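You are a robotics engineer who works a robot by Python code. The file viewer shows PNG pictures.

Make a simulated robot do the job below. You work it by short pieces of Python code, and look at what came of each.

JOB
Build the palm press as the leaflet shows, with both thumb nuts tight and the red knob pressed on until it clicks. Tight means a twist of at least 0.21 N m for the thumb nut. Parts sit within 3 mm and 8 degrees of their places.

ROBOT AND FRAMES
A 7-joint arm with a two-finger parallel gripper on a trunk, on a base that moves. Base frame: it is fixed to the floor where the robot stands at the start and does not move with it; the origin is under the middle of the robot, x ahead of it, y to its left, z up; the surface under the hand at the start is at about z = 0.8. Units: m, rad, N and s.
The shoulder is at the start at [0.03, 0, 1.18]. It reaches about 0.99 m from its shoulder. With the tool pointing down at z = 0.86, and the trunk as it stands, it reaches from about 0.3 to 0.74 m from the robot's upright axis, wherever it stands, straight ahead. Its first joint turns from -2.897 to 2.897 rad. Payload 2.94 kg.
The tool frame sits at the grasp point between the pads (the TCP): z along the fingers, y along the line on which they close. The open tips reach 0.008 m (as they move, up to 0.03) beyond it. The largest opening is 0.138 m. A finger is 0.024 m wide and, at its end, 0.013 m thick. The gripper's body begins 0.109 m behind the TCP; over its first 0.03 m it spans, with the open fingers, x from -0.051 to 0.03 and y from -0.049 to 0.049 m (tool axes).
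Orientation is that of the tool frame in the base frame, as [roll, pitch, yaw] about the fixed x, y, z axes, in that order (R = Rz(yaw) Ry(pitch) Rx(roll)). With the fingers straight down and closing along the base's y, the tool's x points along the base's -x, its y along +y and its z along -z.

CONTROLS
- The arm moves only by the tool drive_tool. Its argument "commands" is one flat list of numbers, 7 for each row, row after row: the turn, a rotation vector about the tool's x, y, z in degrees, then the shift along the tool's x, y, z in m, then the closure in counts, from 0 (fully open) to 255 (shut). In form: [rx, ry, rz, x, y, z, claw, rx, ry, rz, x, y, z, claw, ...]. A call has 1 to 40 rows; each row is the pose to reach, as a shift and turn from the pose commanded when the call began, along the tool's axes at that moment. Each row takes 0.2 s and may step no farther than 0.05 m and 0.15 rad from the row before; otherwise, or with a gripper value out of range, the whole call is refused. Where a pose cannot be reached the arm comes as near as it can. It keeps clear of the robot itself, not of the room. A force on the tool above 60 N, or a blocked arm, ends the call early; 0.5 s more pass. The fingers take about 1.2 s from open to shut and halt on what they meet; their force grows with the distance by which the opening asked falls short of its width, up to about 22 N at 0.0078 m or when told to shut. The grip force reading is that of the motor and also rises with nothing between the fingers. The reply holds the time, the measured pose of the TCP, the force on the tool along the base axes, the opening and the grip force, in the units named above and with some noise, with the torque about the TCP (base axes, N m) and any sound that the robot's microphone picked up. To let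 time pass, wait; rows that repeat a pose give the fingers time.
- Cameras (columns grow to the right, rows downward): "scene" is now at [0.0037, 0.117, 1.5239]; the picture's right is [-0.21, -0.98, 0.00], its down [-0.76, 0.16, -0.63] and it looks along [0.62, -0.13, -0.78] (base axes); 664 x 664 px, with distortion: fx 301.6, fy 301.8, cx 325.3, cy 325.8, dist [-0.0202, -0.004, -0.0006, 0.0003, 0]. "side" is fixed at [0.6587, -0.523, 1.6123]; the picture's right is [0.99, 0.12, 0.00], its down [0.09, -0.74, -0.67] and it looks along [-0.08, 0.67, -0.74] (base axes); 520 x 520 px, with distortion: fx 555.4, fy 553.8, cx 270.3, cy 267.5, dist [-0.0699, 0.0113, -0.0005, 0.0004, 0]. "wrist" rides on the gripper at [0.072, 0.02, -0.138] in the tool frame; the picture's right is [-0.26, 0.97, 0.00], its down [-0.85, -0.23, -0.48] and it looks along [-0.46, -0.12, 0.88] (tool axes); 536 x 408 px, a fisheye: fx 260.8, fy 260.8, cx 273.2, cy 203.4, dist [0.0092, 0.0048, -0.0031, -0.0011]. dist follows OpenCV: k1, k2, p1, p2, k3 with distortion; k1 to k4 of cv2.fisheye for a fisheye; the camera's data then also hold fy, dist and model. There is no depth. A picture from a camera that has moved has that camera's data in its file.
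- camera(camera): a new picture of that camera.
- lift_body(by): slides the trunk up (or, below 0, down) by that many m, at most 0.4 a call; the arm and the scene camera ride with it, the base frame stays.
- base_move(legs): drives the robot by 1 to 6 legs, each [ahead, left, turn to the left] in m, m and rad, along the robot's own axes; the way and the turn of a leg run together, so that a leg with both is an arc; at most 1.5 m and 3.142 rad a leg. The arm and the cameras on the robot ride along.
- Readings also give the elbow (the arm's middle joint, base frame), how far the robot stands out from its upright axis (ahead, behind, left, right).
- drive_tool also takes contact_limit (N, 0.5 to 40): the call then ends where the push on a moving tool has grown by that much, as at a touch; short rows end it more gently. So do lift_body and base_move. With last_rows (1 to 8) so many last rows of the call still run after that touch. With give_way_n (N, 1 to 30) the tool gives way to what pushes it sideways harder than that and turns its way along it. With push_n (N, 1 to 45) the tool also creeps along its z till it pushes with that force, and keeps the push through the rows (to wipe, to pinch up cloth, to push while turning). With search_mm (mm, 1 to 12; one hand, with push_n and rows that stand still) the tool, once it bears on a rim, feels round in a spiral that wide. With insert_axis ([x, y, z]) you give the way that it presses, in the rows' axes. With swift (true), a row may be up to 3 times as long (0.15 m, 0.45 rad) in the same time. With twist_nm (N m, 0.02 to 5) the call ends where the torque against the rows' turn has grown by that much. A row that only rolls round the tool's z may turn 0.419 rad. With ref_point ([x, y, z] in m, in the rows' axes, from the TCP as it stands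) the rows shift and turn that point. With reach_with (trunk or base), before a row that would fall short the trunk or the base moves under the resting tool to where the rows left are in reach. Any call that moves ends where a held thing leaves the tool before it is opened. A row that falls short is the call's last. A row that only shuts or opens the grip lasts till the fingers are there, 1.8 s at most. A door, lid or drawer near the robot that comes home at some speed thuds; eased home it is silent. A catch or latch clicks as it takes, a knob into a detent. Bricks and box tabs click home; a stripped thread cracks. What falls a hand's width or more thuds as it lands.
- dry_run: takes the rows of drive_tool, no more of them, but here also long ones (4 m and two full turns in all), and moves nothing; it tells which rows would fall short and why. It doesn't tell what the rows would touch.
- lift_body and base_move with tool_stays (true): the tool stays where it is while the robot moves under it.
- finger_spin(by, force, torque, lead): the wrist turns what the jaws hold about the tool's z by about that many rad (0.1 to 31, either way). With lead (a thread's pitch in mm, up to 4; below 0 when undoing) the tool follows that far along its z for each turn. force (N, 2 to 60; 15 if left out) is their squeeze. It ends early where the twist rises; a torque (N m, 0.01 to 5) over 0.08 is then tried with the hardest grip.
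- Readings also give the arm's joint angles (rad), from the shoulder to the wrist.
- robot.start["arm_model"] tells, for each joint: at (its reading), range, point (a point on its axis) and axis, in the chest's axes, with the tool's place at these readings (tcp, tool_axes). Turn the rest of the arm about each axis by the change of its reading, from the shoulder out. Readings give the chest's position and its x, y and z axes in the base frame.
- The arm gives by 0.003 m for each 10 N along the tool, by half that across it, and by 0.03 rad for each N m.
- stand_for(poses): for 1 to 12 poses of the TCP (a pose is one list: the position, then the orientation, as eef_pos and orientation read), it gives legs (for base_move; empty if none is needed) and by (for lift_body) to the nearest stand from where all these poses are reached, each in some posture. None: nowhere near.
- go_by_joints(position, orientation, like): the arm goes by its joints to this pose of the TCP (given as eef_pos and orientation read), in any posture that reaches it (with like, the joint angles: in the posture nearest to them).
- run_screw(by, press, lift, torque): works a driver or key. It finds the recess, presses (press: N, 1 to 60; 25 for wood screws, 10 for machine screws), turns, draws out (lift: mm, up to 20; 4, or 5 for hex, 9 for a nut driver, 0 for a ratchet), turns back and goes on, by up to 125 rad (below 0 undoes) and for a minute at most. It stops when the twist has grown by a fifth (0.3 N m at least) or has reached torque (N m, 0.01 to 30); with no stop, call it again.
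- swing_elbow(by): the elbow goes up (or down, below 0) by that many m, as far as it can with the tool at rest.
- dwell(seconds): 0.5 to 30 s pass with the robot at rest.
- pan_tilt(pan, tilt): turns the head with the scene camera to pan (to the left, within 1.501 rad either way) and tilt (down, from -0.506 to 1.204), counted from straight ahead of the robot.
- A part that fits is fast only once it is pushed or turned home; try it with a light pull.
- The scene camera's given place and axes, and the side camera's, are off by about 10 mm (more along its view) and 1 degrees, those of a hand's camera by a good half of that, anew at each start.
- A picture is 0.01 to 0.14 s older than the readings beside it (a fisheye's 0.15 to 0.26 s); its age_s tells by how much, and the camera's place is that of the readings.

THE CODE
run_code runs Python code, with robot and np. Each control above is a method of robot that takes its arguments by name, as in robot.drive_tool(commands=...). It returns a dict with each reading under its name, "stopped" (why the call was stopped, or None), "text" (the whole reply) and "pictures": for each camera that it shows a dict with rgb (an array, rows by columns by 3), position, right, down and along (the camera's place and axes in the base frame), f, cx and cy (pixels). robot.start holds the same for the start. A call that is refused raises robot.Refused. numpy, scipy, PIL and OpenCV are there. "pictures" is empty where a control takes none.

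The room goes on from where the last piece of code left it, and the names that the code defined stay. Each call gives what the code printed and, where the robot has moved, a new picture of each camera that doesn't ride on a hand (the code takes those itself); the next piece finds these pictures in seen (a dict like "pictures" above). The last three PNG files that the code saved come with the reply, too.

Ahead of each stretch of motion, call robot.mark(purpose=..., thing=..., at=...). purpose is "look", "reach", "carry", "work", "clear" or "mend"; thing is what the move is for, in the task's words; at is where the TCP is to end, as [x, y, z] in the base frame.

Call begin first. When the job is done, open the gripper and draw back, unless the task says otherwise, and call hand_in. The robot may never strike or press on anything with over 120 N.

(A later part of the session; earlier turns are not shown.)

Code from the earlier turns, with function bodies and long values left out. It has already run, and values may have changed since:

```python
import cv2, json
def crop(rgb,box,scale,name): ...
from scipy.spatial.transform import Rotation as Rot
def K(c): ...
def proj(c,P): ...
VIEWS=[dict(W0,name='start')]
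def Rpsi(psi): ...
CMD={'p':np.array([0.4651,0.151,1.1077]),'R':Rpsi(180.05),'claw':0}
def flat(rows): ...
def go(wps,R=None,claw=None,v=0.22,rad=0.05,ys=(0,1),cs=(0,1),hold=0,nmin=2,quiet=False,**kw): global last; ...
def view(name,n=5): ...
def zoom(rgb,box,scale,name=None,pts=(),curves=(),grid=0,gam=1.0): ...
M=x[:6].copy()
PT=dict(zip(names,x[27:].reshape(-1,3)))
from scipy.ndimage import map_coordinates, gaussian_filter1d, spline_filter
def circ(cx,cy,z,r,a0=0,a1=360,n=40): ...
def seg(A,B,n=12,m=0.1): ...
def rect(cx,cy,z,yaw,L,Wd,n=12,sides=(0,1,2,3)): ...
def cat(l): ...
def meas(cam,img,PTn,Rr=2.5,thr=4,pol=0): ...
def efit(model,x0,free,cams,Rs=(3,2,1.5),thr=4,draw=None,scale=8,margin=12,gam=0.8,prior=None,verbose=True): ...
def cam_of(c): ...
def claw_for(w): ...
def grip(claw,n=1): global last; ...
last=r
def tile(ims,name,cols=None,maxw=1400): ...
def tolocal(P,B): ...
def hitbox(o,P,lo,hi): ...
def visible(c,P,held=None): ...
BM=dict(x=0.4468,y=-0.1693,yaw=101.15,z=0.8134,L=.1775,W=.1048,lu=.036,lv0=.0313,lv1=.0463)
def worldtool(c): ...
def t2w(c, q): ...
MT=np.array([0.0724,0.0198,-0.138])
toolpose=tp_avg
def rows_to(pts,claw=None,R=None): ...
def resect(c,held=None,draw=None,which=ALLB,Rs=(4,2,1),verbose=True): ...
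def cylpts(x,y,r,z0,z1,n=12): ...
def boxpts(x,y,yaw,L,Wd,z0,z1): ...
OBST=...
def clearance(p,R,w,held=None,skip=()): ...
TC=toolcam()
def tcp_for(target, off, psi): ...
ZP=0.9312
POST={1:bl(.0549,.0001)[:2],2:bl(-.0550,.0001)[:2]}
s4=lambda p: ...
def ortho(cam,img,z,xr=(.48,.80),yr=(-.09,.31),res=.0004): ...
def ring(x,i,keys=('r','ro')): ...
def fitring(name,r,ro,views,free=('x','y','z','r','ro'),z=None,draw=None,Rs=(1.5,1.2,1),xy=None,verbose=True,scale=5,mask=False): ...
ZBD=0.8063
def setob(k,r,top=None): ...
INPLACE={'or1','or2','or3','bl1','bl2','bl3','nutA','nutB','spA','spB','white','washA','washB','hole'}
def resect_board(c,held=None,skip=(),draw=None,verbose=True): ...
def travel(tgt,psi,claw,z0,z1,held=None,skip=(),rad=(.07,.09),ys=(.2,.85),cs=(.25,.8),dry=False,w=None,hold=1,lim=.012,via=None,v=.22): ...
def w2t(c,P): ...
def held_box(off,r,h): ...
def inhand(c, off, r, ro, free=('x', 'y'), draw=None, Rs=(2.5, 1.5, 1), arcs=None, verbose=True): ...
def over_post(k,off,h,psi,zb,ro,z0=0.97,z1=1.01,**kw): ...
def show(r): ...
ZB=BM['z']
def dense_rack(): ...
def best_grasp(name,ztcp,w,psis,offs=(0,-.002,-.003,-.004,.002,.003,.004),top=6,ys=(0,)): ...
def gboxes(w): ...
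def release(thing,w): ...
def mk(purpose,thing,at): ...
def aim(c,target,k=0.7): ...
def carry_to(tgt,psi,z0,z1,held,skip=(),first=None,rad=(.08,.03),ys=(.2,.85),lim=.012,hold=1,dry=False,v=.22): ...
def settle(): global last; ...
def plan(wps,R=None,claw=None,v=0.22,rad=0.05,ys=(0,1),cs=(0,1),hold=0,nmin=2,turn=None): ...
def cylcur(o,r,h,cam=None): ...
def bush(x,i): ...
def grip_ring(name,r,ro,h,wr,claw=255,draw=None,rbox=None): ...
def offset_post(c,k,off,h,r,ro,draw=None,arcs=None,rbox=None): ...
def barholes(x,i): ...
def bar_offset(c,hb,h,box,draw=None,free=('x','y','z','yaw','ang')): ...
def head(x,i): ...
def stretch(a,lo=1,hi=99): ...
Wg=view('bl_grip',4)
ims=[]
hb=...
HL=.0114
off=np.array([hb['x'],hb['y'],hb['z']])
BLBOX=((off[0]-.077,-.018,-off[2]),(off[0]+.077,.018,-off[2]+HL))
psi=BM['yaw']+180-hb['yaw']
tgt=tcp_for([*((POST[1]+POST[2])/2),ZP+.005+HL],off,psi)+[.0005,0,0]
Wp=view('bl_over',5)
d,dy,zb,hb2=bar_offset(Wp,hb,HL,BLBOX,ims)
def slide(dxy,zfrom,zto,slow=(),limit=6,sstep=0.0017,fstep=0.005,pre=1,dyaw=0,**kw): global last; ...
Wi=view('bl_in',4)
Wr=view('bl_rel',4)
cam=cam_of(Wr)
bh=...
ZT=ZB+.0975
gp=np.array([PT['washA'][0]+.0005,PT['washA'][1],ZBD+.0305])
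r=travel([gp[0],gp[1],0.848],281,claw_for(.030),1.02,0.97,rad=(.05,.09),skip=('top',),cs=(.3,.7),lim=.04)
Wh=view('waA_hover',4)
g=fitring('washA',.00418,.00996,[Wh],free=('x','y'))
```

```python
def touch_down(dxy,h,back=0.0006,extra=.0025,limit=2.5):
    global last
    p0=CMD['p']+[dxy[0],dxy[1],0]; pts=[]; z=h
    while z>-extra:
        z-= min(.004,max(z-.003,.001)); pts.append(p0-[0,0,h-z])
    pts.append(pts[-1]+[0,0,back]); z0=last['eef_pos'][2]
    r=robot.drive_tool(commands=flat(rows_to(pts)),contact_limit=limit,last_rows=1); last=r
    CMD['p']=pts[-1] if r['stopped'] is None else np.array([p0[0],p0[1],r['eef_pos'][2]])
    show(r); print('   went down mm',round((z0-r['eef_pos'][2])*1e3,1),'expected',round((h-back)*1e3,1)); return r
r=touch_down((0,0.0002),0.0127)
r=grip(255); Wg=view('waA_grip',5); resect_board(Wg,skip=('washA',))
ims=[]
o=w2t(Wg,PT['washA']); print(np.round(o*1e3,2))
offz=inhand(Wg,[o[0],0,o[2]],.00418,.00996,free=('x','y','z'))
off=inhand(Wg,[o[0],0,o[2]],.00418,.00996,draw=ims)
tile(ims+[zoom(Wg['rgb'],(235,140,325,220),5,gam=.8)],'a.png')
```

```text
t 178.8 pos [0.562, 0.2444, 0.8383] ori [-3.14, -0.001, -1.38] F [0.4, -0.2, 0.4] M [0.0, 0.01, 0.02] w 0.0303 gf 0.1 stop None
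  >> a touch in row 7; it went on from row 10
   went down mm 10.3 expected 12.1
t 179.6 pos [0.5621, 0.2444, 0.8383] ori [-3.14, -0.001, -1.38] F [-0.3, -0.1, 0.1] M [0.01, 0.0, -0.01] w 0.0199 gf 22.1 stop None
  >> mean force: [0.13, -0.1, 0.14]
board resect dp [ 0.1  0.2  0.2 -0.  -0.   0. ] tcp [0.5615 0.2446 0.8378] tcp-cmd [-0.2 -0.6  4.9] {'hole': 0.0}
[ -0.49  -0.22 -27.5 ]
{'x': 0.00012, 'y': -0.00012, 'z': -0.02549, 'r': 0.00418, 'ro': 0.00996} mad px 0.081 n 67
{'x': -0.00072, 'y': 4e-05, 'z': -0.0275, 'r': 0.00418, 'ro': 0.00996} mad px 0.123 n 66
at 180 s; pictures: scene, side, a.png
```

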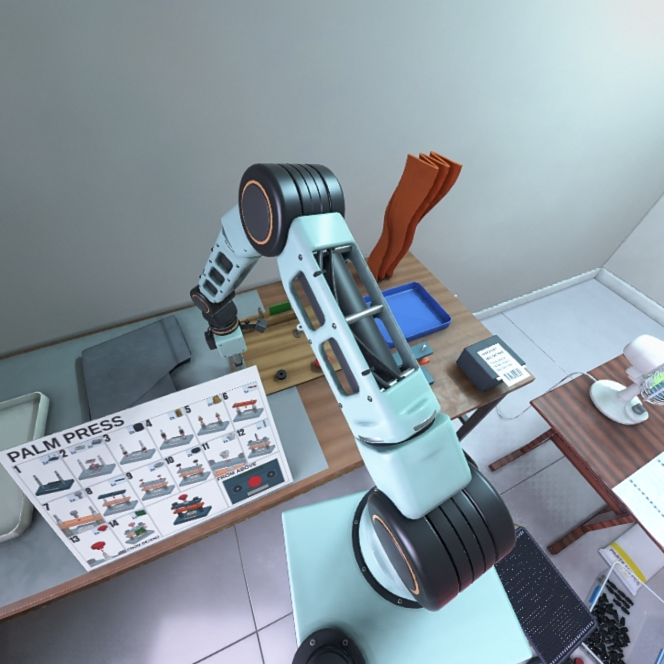

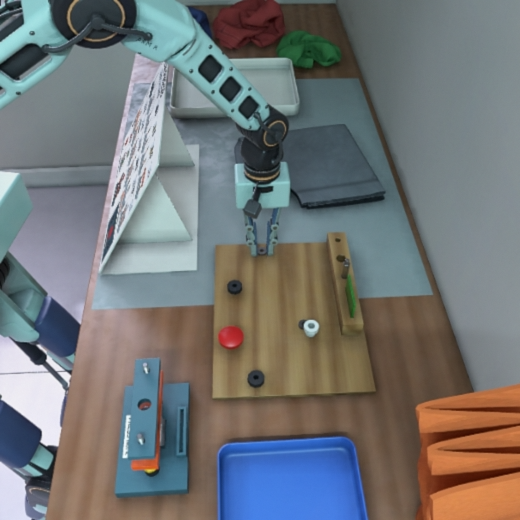

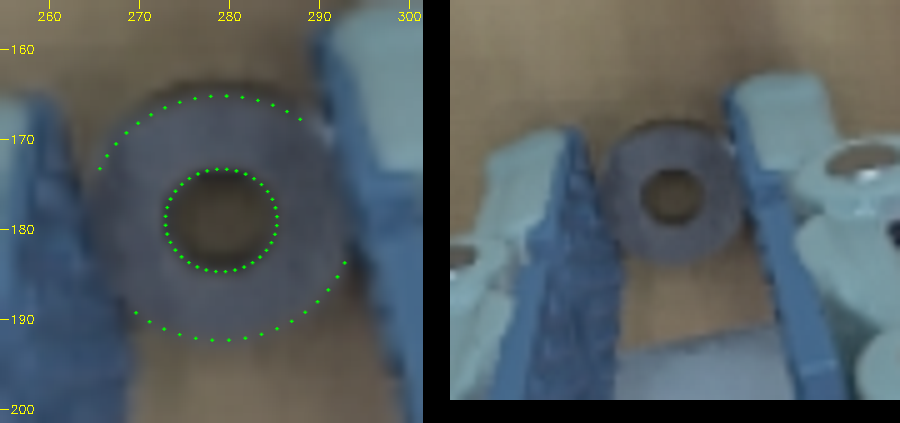

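```python
CMD['p'][2]=0.8375
INPLACE.discard('washA'); OBST.pop('washA')
_visible0=visible
LBOX=[((-.078,-.020,.047),(.078,.020,.099)),((-.024,-.019,0),(.024,.019,.02)),((-.068,-.013,0),(-.042,.013,.114)),((.042,-.013,0),(.068,.013,.114))]
def visible(c,P,held=None):
    v=_visible0(c,P,held); p,R=toolpose(c); o=tolocal(p+R@(MT+M[:3]),BM)[0]; Q=tolocal(P,BM)
    for lo,hi in LBOX: v&=~hitbox(o,Q,lo,hi)
    return v
HW=.004; off=np.array([-.0004,0,-.0268])
mk('carry','washer',[*POST[2],ZT+.031])
tgt=tcp_for([*POST[2],ZP+.004+HW],off,281)
r=carry_to(tgt,281,0.97,1.015,held_box(off,.01,HW),skip=('post2',),hold=1,rad=(.09,.035),lim=.04)
Wp=view('waA_over',5); ims=[]; d,zb,off=offset_post(Wp,2,off,HW,.00418,.00996,draw=ims)
offz=inhand(Wp,off,.00418,.00996,free=('x','y','z'))
cam=cam_of(Wp)
tile([zoom(Wp['rgb'],(258,152,300,200),12,curves=[proj(cam,circ(*POST[2],z,r_,0,358)[0]) for z,r_ in((ZP,.003),(ZT,.0044))],gam=.7),zoom(Wp['rgb'],(180,60,400,330),2.2,pts=proj(cam,[[*POST[1],ZP],[bh['x'],bh['y'],ZT]]))],'a.png')
```

```text
near: {'top': (np.float64(19.5), 19.0)} rows 19
t 183.7 pos [0.4565, -0.2255, 0.9658] ori [-3.14, -0.001, -1.38] F [-0.5, -0.6, -0.5] M [0.01, -0.03, -0.02] w 0.0199 gf 22.3 stop None
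resect dp [ 1.11  0.75 -0.62  0.    0.    0.52] tcp [ 0.4575 -0.2239  0.9645] local mm [-53.62  -0.11 146.32] psi 280.97 tcp-cmd [-0.1  1.8 -1.5]
{'x': -0.00044, 'y': 7e-05, 'z': -0.0268, 'r': 0.00418, 'ro': 0.00996} mad px 0.139 n 68
bottom z 0.9337 local z mm 115.5 needs xy mm [ 0.01 -1.81]
{'x': 6e-05, 'y': -3e-05, 'z': -0.02564, 'r': 0.00418, 'ro': 0.00996} mad px 0.121 n 68
at 184 s; pictures: scene, side, a.png
```

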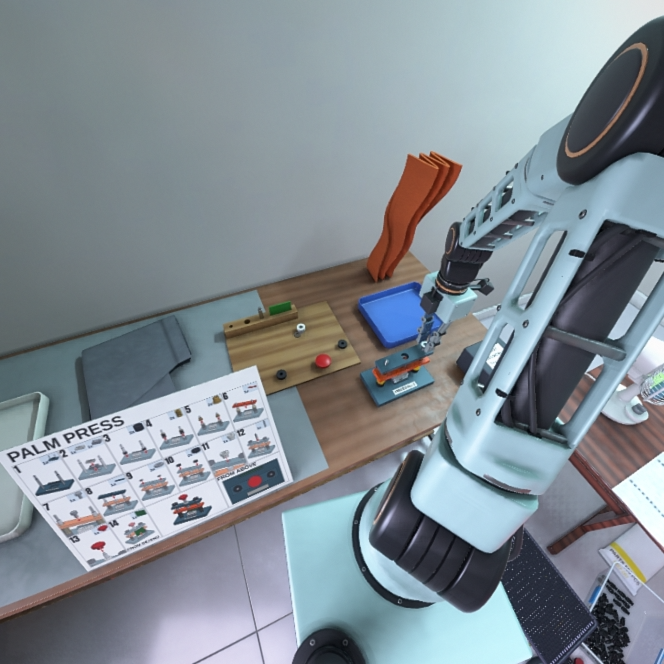

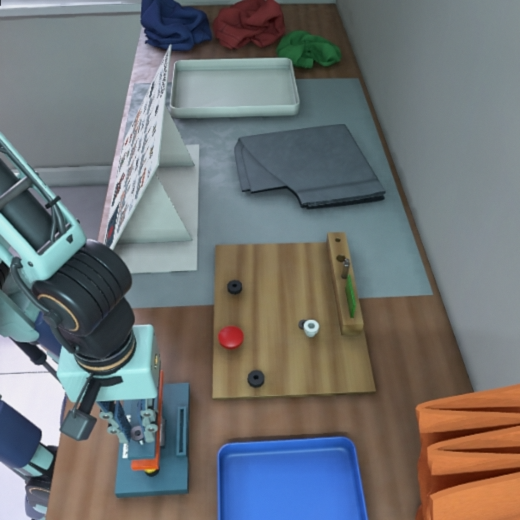

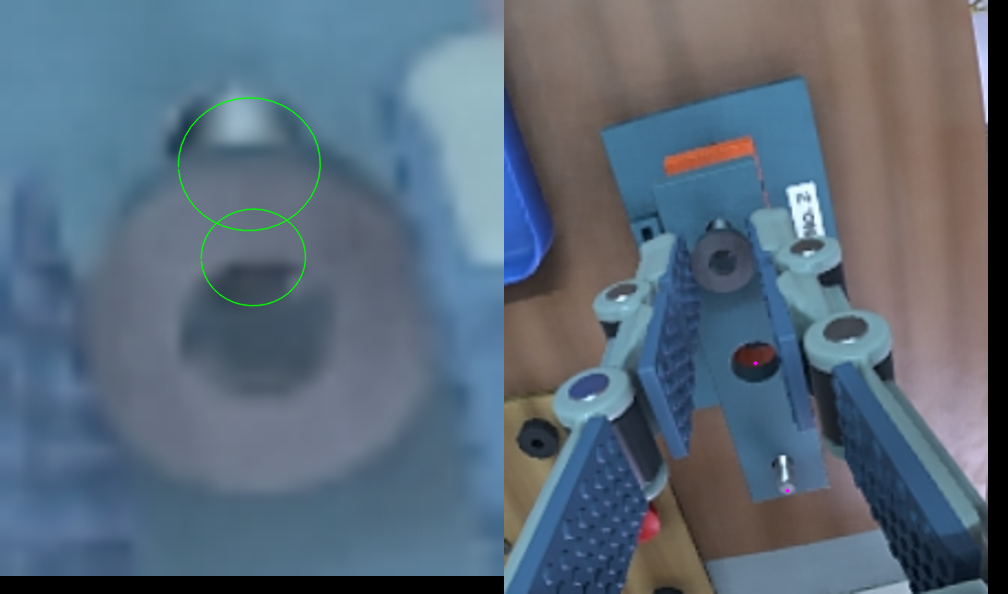

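```python
r=slide(d*.85,zb+.001,ZT-.0015,slow=((ZB+.118,ZB+.109),(ZT+.003,ZB)),pre=1,limit=2.5,sstep=.0012,fstep=.003)
Wi=view('waA_in',4); ims=[]; d,zb,o2=offset_post(Wi,2,off,HW,.00418,.00996)
tile([zoom(Wi['rgb'],(258,152,300,200),10,gam=.7),zoom(Wi['rgb'],(180,60,400,330),1.8)],'a.png')
```

```text
t 185.5 pos [0.4571, -0.2274, 0.9633] ori [-3.14, -0.001, -1.38] F [1.0, 0.0, 0.1] M [-0.04, -0.01, -0.03] w 0.0199 gf 22.1 stop stopped in row 6: the force on the tool changed by as much as was asked
   went down mm 2.5 of 20.5 rows 15
resect dp [ 0.08  0.66 -1.67  0.    0.   -0.27] tcp [ 0.4568 -0.2266  0.9607] local mm [-56.16   1.12 142.55] psi 280.94 tcp-cmd [-0.9  0.6 -2.6]
{'x': -0.00046, 'y': -4e-05, 'z': -0.0268, 'r': 0.00418, 'ro': 0.00996} mad px 0.134 n 68
bottom z 0.9299 local z mm 111.8 needs xy mm [0.83 0.94]
at 186 s; pictures: scene, side, a.png
```

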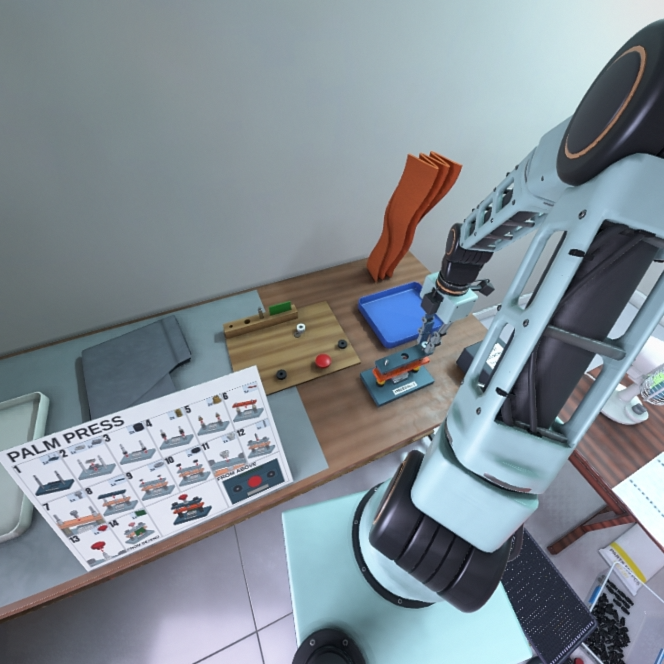

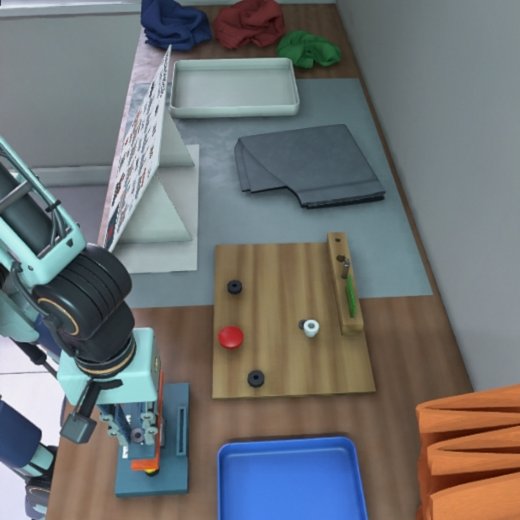

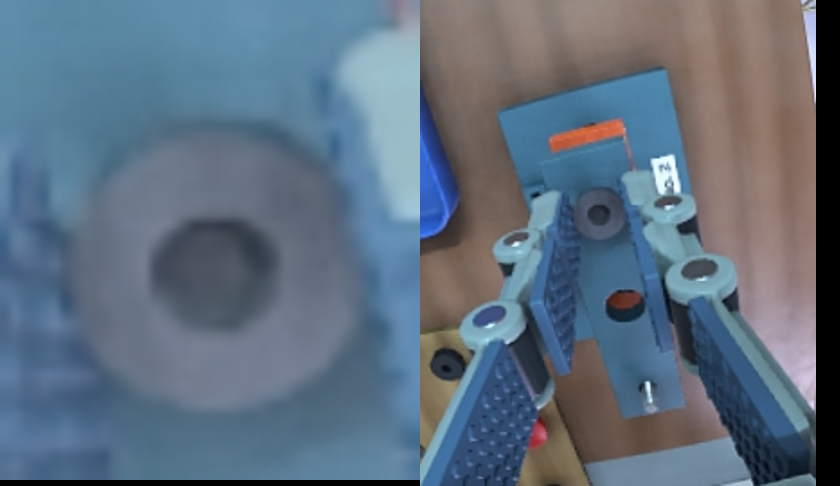

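```python
CMD['p'][2]=0.9610
r=slide(np.array([.0006,.0011]),zb,ZT-.0015,slow=((ZB+.118,ZB+.108),(ZT+.003,ZB)),pre=1,limit=3.5,sstep=.0012,fstep=.003)
Wi=view('waA_in2',4); ims=[]; d,zb,o2=offset_post(Wi,2,off,HW,.00418,.00996)
tile([zoom(Wi['rgb'],(258,152,300,200),10,gam=.7),zoom(Wi['rgb'],(180,60,400,330),1.8)],'a.png')
```

```text
t 188.1 pos [0.4589, -0.227, 0.9465] ori [-3.14, -0.001, -1.38] F [0.7, 0.6, 2.5] M [0.03, 0.04, 0.0] w 0.0199 gf 21.7 stop None
   went down mm 16.8 of 15.8 rows 12
resect dp [ 0.24  0.65 -1.03  0.    0.   -0.  ] tcp [ 0.4581 -0.2255  0.946 ] local mm [-55.32  -0.37 127.78] psi 280.93 tcp-cmd [-0.2  0.6  0.7]
{'x': -0.00045, 'y': -1e-05, 'z': -0.0268, 'r': 0.00418, 'ro': 0.00996} mad px 0.156 n 49
bottom z 0.9152 local z mm 97.0 needs xy mm [-0.47 -0.18]
at 188 s; pictures: scene, side, a.png
```

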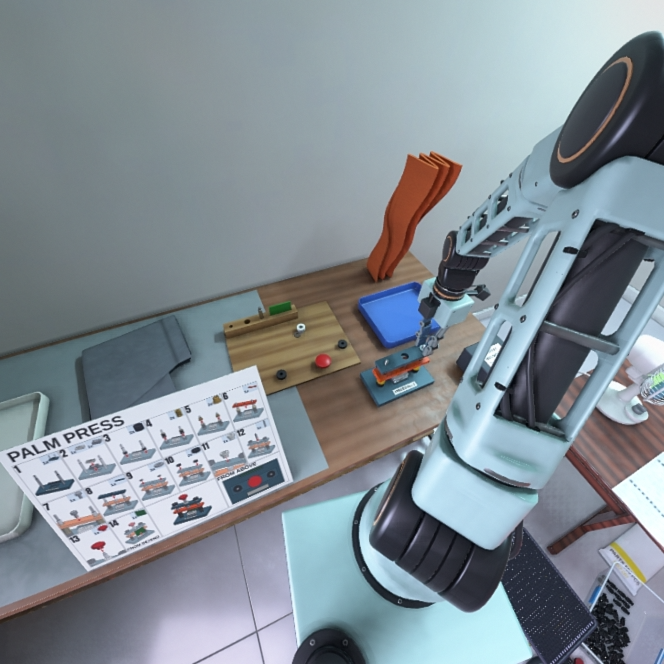

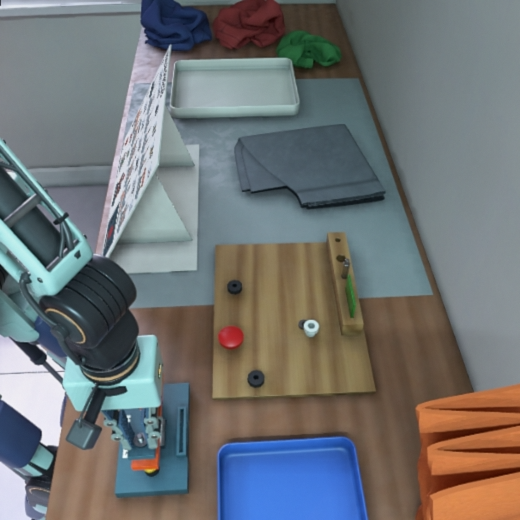

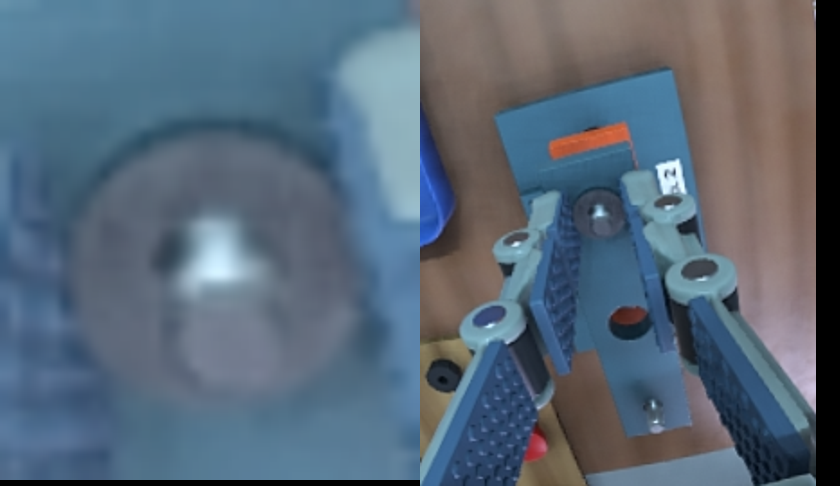

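```python
release('washer',.030)
dv=PT['white'][:2]-PT['washB'][:2]; psB=np.degrees(np.arctan2(dv[1],dv[0]))%360; print(psB)
gp=tcp_for([*PT['washB'][:2],.8375],[.0045,0,0],psB)
print({k:round(v*1e3,1) for k,v in clearance(gp,Rpsi(psB),.020).items() if v<.04})
mk('reach','washer',gp)
r=travel([gp[0],gp[1],0.866],psB,claw_for(.029),1.02,0.97,rad=(.045,.08),skip=('top',),cs=(.3,.7),lim=.02)
Wh=view('waB_hover',4); resect_board(Wh,skip=('washB',))
print('in tool',np.round(w2t(Wh,PT['washB'])*1e3,1),np.round(w2t(Wh,PT['white'])*1e3,1))
crop(Wh['rgb'],(100,0,440,340),2,'a.png')
```

```text
t 188.7 pos [0.459, -0.2269, 0.9464] ori [-3.138, -0.001, -1.38] F [0.6, 0.1, 3.6] M [0.02, -0.01, -0.02] w 0.0295 gf 0.0 stop None
  >> mean force: [0.3, 0.46, 2.35]
311.86904356049655
{'white': np.float64(2.5), 'washB': np.float64(0.1), 'rack': np.float64(31.2), 'guard': np.float64(38.7)}
near: {'post2': (np.float64(10.4), 1.25), 'white': (np.float64(10.5), 16.0)} rows 16
t 192.2 pos [0.6563, 0.0771, 0.8673] ori [3.136, 0.004, -0.844] F [0.4, 0.6, 0.4] M [0.0, 0.03, 0.01] w 0.03 gf 0.1 stop None
   n 17 meas-cmd mm [0.1 0.6 1.3] rot mrad [-0.7  6.8 -3.9]
board resect dp [-0.6 -0.2  0.4  0.  -0.   0.5] tcp [0.6559 0.0771 0.8676] tcp-cmd [-0.3  0.6  1.6] {'white': 0.04, 'nutB': 0.04}
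in tool [  5.4   0.1 -57.3] [ 25.    0.1 -40.2]
at 192 s; pictures: scene, side, a.png
```

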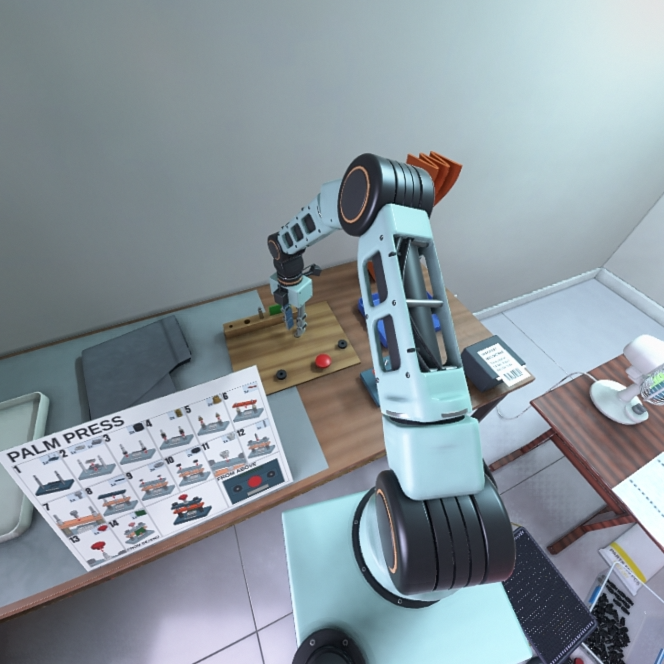

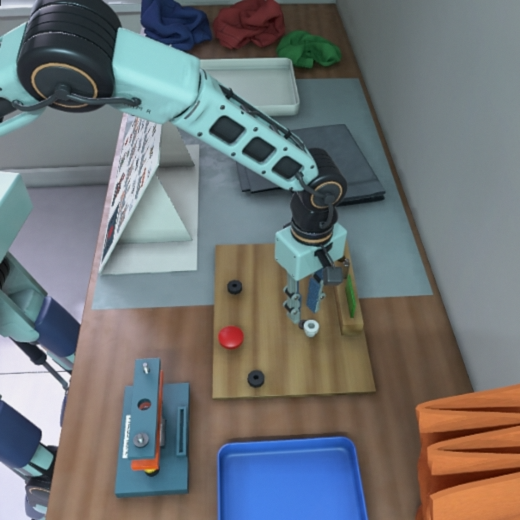

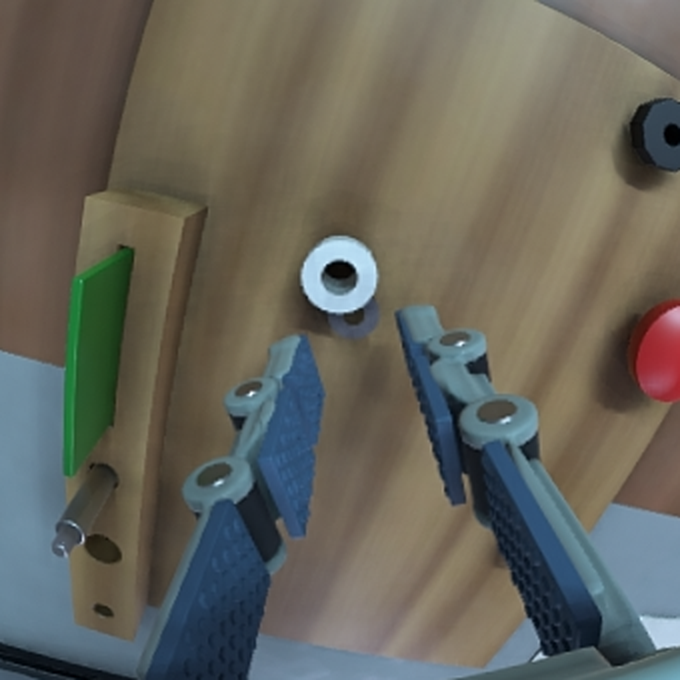

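```python
def touch_down(dxy,h,back=0.0006,extra=.003,limit=2.5):
    global last
    p0=CMD['p']+[dxy[0],dxy[1],0]; pts=[]; z=h
    while z>-extra:
        z-= min(.005,max(z-.003,.001)); pts.append(p0-[0,0,h-z])
    pts.append(pts[-1]+[0,0,back]); z0=last['eef_pos'][2]
    r=robot.drive_tool(commands=flat(rows_to(pts)),contact_limit=limit,last_rows=1); last=r
    CMD['p']=pts[-1] if (r['stopped'] is None and 'touch' not in r['text']) else np.array([p0[0],p0[1],r['eef_pos'][2]])
    show(r); print('   went down mm',round((z0-r['eef_pos'][2])*1e3,1),'expected',round((h-back)*1e3,1)); return r
a=aim(Wh,gp,0.6)
r=touch_down((a-CMD['p'])[:2],0.0303)
assert r['eef_pos'][2]<0.8405
r=grip(255); Wg=view('waB_grip',5); resect_board(Wg,skip=('washB',))
print(np.round(w2t(Wg,PT['washB'])*1e3,2))
zoom(Wg['rgb'],(230,110,325,215),6,'a.png',gam=.8)
```

```text
t 195.4 pos [0.6562, 0.0757, 0.8377] ori [3.136, 0.002, -0.844] F [0.1, -0.3, 1.5] M [0.02, 0.02, -0.03] w 0.03 gf 0.0 stop None
  >> a touch in row 12; it went on from row 13
   went down mm 29.6 expected 29.7
t 196.2 pos [0.6562, 0.0758, 0.8377] ori [3.136, 0.002, -0.844] F [-0.1, 0.0, -0.1] M [-0.01, -0.01, -0.01] w 0.0193 gf 22.6 stop None
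  >> mean force: [-0.15, 0.13, 0.11]
board resect dp [-0.4  0.1 -0.5  0.2 -0.2  1. ] tcp [0.6554 0.0766 0.8373] tcp-cmd [-1.   0.4 -0.4] {'white': 0.06, 'nutB': 0.07}
[  5.13   0.66 -26.95]
at 196 s; pictures: scene, side, a.png
```

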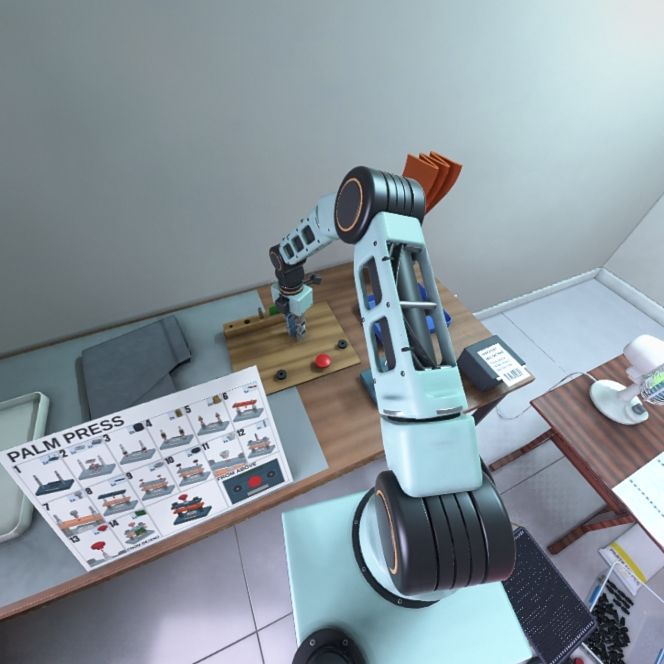

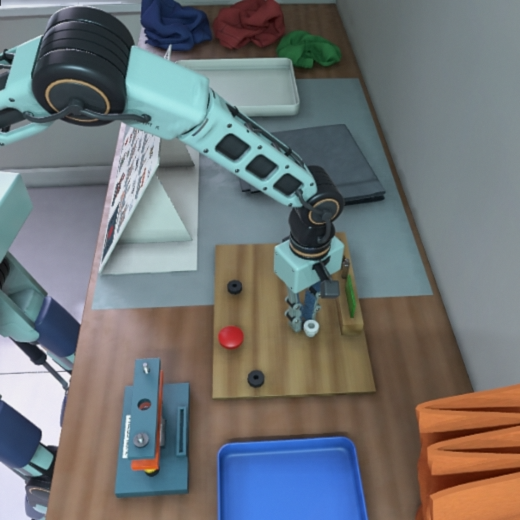

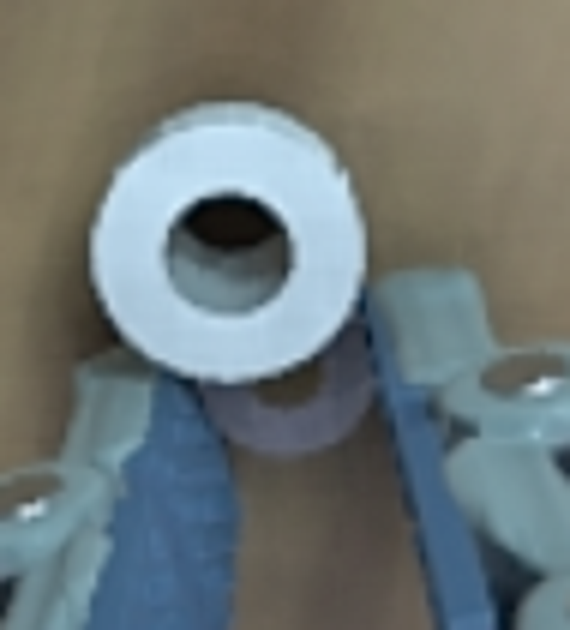

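```python
INPLACE.discard('washB'); OBST.pop('washB')
off=np.array([.0051,0,-.0268])
mk('carry','washer',[*POST[1],ZT+.031])
tgt=tcp_for([*POST[1],ZP+.004+HW],off,281)+[.0003,0,0]
u=-Rpsi(psB)[:,0]
r=carry_to(tgt,281,0.97,1.01,held_box(off,.0095,HW),skip=('post1',),hold=1,rad=(.08,.035),lim=.03,first=u*.0075+[0,0,.002],ys=(.3,.85))
Wp=view('waB_over',5); ims=[]; off=inhand(Wp,off,.00418,.00996); d,zb,off=offset_post(Wp,1,off,HW,.00418,.00996,draw=ims)
offz=inhand(Wp,off,.00418,.00996,free=('x','y','z'))
cam=cam_of(Wp)
tile([zoom(Wp['rgb'],(256,145,298,193),12,curves=[proj(cam,circ(*POST[1],z,r_,0,358)[0]) for z,r_ in((ZP,.003),(ZT,.0044))],gam=.7),zoom(Wp['rgb'],(180,0,400,270),2.2,pts=proj(cam,[[*POST[2],ZP],[bh['x'],bh['y'],ZT]]))],'a.png')
```

```text
near: {'white': (np.float64(0.0), 0.0), 'top': (np.float64(19.5), 15.0)} rows 15
t 199.5 pos [0.4354, -0.1119, 0.9658] ori [3.14, 0.001, -1.38] F [-0.2, 0.5, 0.1] M [-0.02, 0.02, -0.03] w 0.0193 gf 22.3 stop None
{'x': 0.00495, 'y': -2e-05, 'z': -0.0268, 'r': 0.00418, 'ro': 0.00996} mad px 0.155 n 63
resect dp [0.22 0.67 1.61 0.   0.   0.12] tcp [ 0.4346 -0.1114  0.9672] local mm [ 61.16   0.84 149.01] psi 280.9 tcp-cmd [-1.3  1.   1.2]
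{'x': 0.00495, 'y': -2e-05, 'z': -0.0268, 'r': 0.00418, 'ro': 0.00996} mad px 0.155 n 63
bottom z 0.9364 local z mm 118.2 needs xy mm [ 1.06 -1.15]
{'x': 0.00539, 'y': -0.00017, 'z': -0.02569, 'r': 0.00418, 'ro': 0.00996} mad px 0.166 n 62
at 200 s; pictures: scene, side, a.png
```

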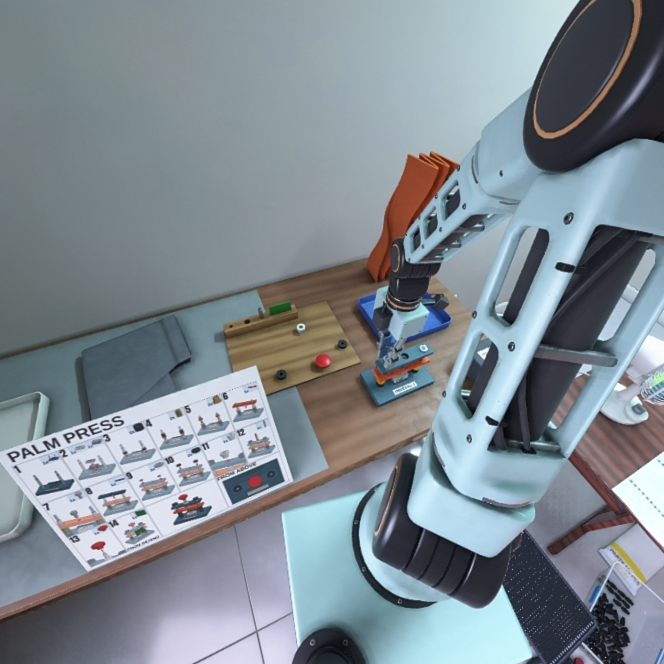

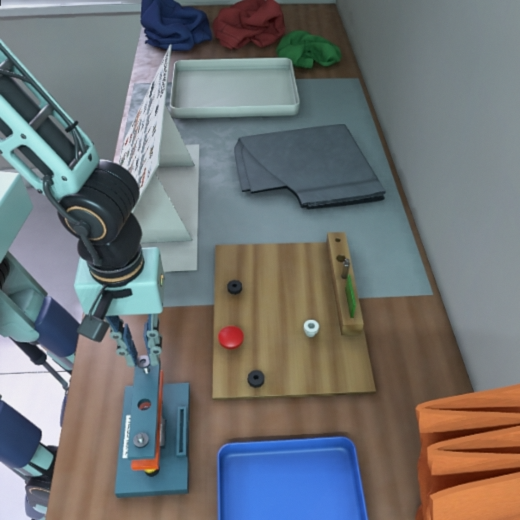

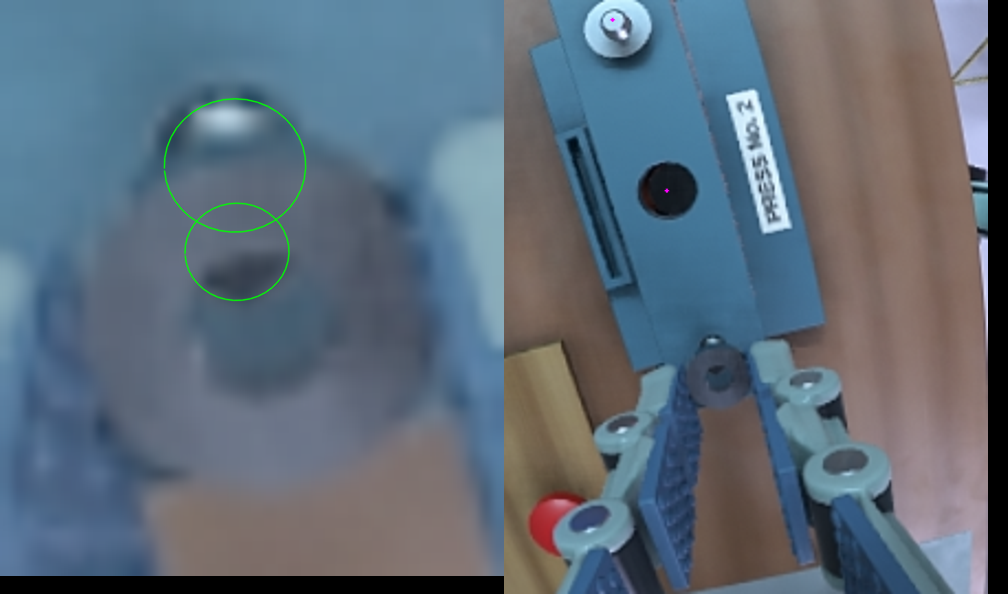

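```python
def corr(c,d,k=0.65): 
    e=(worldtool(c)[0]-c['cmd']['p'])[:2]; o=np.array(d)+k*(e-[-.0003,.0001]); print('correction mm',np.round(o*1e3,2)); return o
r=slide(corr(Wp,d)+[0,-.00015],zb-.0005,ZT-.001,slow=((ZB+.117,ZB+.109),(ZT+.003,ZB)),pre=0,limit=3.5,sstep=.0012,fstep=.003)
Wi=view('waB_in',4); ims=[]; d,zb,o2=offset_post(Wi,1,off,HW,.00418,.00996)
tile([zoom(Wi['rgb'],(256,145,298,193),10,gam=.7),zoom(Wi['rgb'],(180,0,400,270),1.8)],'a.png')
```

```text
correction mm [ 0.44 -0.56]
t 202.9 pos [0.4354, -0.1122, 0.9468] ori [3.14, 0.001, -1.38] F [-0.3, -0.9, 0.7] M [0.0, 0.01, 0.03] w 0.0193 gf 22.1 stop stopped in row 15: the force on the tool changed by as much as was asked
   went down mm 19.0 of 21.2 rows 15
resect dp [ 0.57 -0.95  0.64  0.    0.   -0.78] tcp [ 0.4362 -0.1132  0.9473] local mm [ 59.13  -0.34 129.11] psi 280.9 tcp-cmd [-0.1 -0.1  0.5]
{'x': 0.00484, 'y': -6e-05, 'z': -0.0268, 'r': 0.00418, 'ro': 0.00996} mad px 0.172 n 54
bottom z 0.9165 local z mm 98.3 needs xy mm [-0.41  0.51]
at 203 s; pictures: scene, side, a.png
```

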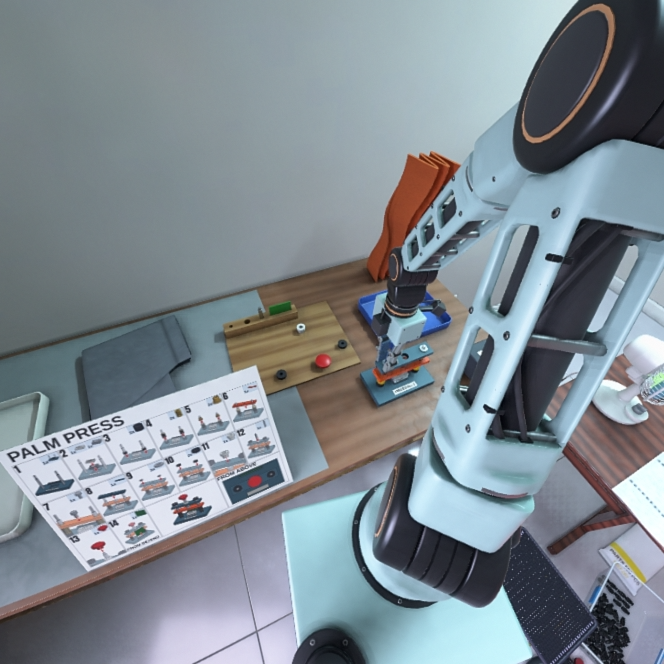

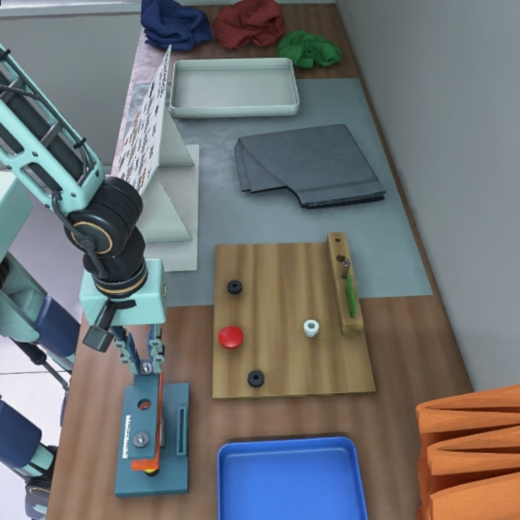

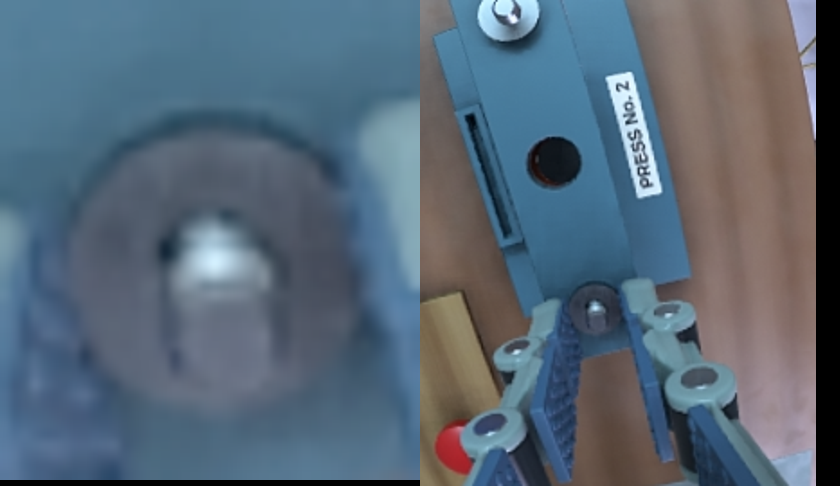

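```python
def vn(n): return [c for c in VIEWS if c['name']==n][-1]
def poly(x,i,N=10):
    a=np.radians(x['yaw']+(np.arange(N+1)-.5)*360/N); Rr=x['a']/np.cos(np.pi/N); C=np.c_[x['x']+Rr*np.cos(a),x['y']+Rr*np.sin(a),np.full(N+1,x['z'])]
    return cat([seg(C[k],C[k+1],n=5,m=.2) for k in range(N)]+[circ(x['x'],x['y'],x['z'],x['r'],n=20)])
ims=[]; NUT={}
for k,vs in(('nutA',[vn('bl_hover'),vn('waA_hover')]),('nutB',[vn('or_pre'),vn('sprB_hover')])):
    cams=[(cam_of(c),c) for c in vs]; best=None
    for y0 in (0,9,18,27):
        x=efit(poly,dict(x=PT[k][0],y=PT[k][1],z=PT[k][2],yaw=y0,a=.0136,r=.0043),['x','y','yaw','a','r'],cams,Rs=(1.5,1,1),verbose=False)
        sc=sum(np.sum(np.minimum(np.abs(((proj(c,poly(x,0)[0])-m[0])*m[1]).sum(1)),.6)) for c,im in cams for m in [meas(c,im,poly(x,0),1.2)])
        if best is None or sc<best[0]: best=(sc,x)
    NUT[k]=efit(poly,best[1],['x','y','yaw','a','r'],cams,Rs=(1,1),draw=ims,scale=6,margin=8)
tile(ims,'a.png')
c=vn('spA_in'); cam=cam_of(c)
zs=np.arange(ZB+.084,ZP+.002,.00005); dirv=cam['position'][:2]-POST[2]; dirv/=np.linalg.norm(dirv); a0=np.arctan2(dirv[1],dirv[0])
A=a0+np.radians(np.linspace(-75,75,200)); Z,AA=np.meshgrid(zs,A)
m=proj(cam,np.c_[POST[2][0]+.004*np.cos(AA.ravel()),POST[2][1]+.004*np.sin(AA.ravel()),Z.ravel()]).astype(np.float32)
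un=cv2.remap(c['rgb'],m[:,0].reshape(Z.shape),m[:,1].reshape(Z.shape),cv2.INTER_CUBIC)
g=un.astype(float).mean(2)[20:180,90:520]; g-=gaussian_filter1d(g,30,axis=1); Fq=np.abs(np.fft.rfft(g*np.hanning(g.shape[1]),4096,axis=1)).mean(0); fr=np.fft.rfftfreq(4096,.05)
k=np.argsort(-Fq*(fr>.3))[:5]; print('pitch mm',1/fr[k])
tile([cv2.resize(un,None,fx=1.5,fy=1.5),zoom(c['rgb'],(262,235,305,312),6)],'b.png')
```

```text
{'x': 0.52307, 'y': 0.13899, 'z': 0.81999, 'yaw': 13.66, 'a': 0.01368, 'r': 0.00448} mad px 0.216 n 123
{'x': 0.58894, 'y': -0.05268, 'z': 0.82, 'yaw': 37.88, 'a': 0.01366, 'r': 0.00457} mad px 0.167 n 140
pitch mm [3.30322581 3.25079365 3.2        3.15076923 3.1030303 ]
at 203 s; pictures: a.png, b.png
```

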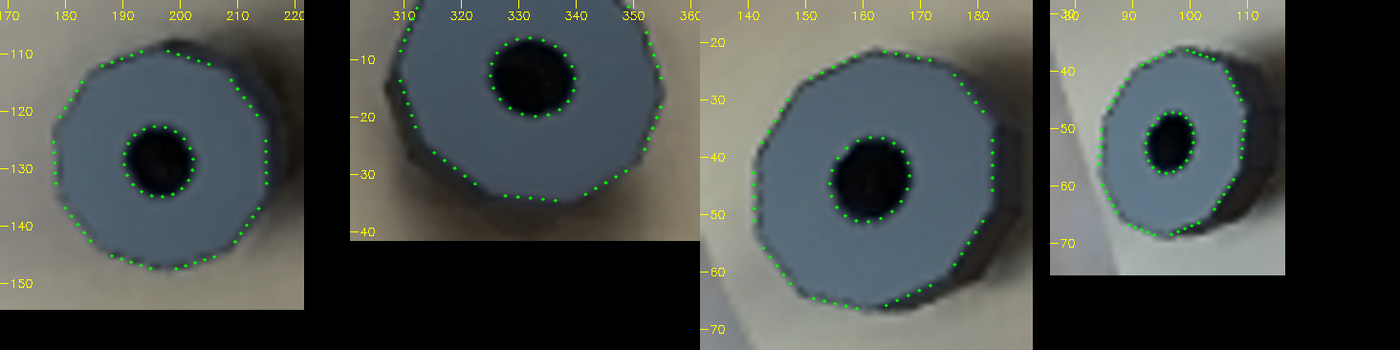

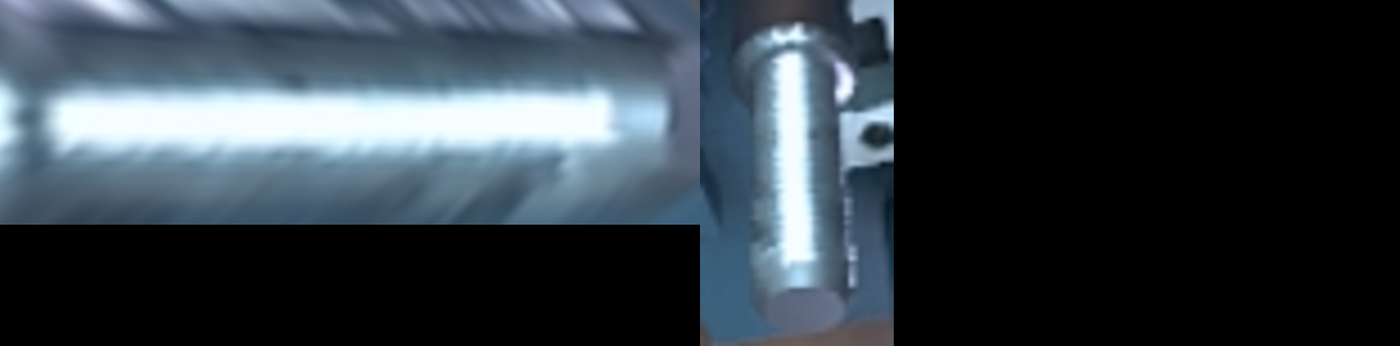

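```python
CMD['p'][2]=0.9468
release('washer',.030)
for k in NUT: PT[k]=np.array([NUT[k]['x'],NUT[k]['y'],.8201])
OBST['wa2']=cylpts(*POST[2],.01,ZT,ZT+.004); OBST['wa1']=cylpts(*POST[1],.01,ZT,ZT+.004)
gp=np.array([PT['nutA'][0]+.0003,PT['nutA'][1],.8400])
mk('reach','thumb nut',gp)
r=travel([gp[0],gp[1],0.860],283.7,claw_for(.038),1.01,0.97,rad=(.04,.07),skip=('top','wa1'),cs=(.3,.7),lim=.03)
Wh=view('nutA_hover',4); resect_board(Wh)
g=efit(poly,dict(NUT['nutA'],z=.8201),['x','y','yaw'],[(cam_of(Wh),Wh)],Rs=(2,1,1))
print('in tool',np.round(w2t(Wh,[g['x'],g['y'],g['z']])*1e3,1))
crop(Wh['rgb'],(100,0,440,340),2,'a.png')
```

```text
t 203.5 pos [0.4354, -0.1122, 0.9468] ori [3.14, 0.001, -1.38] F [-0.5, 0.0, -0.2] M [0.01, 0.0, 0.02] w 0.0294 gf 0.0 stop None
  >> mean force: [0.03, 0.31, 0.4]
near: {'post1': (np.float64(10.3), 1.25), 'nutA': (np.float64(11.2), 14.0)} rows 14
t 206.7 pos [0.5247, 0.1404, 0.8616] ori [3.14, -0.002, -1.33] F [0.6, 0.0, -0.4] M [0.03, 0.01, 0.03] w 0.0375 gf 0.1 stop None
   n 15 meas-cmd mm [1.3 1.4 1.6] rot mrad [-2.3  1.1  1.7]
board resect dp [-0.3 -1.9  0.9 -0.4 -0.   0.3] tcp [0.5236 0.1393 0.8626] tcp-cmd [0.3 0.3 2.6] {'white': 0.08, 'hole': 0.09, 'nutA': 0.01}
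{'x': 0.52312, 'y': 0.13926, 'z': 0.8201, 'yaw': 13.55, 'a': 0.01368, 'r': 0.00448} mad px 0.208 n 67
in tool [ -0.1  -0.4 -42.5]
at 207 s; pictures: scene, side, a.png
```

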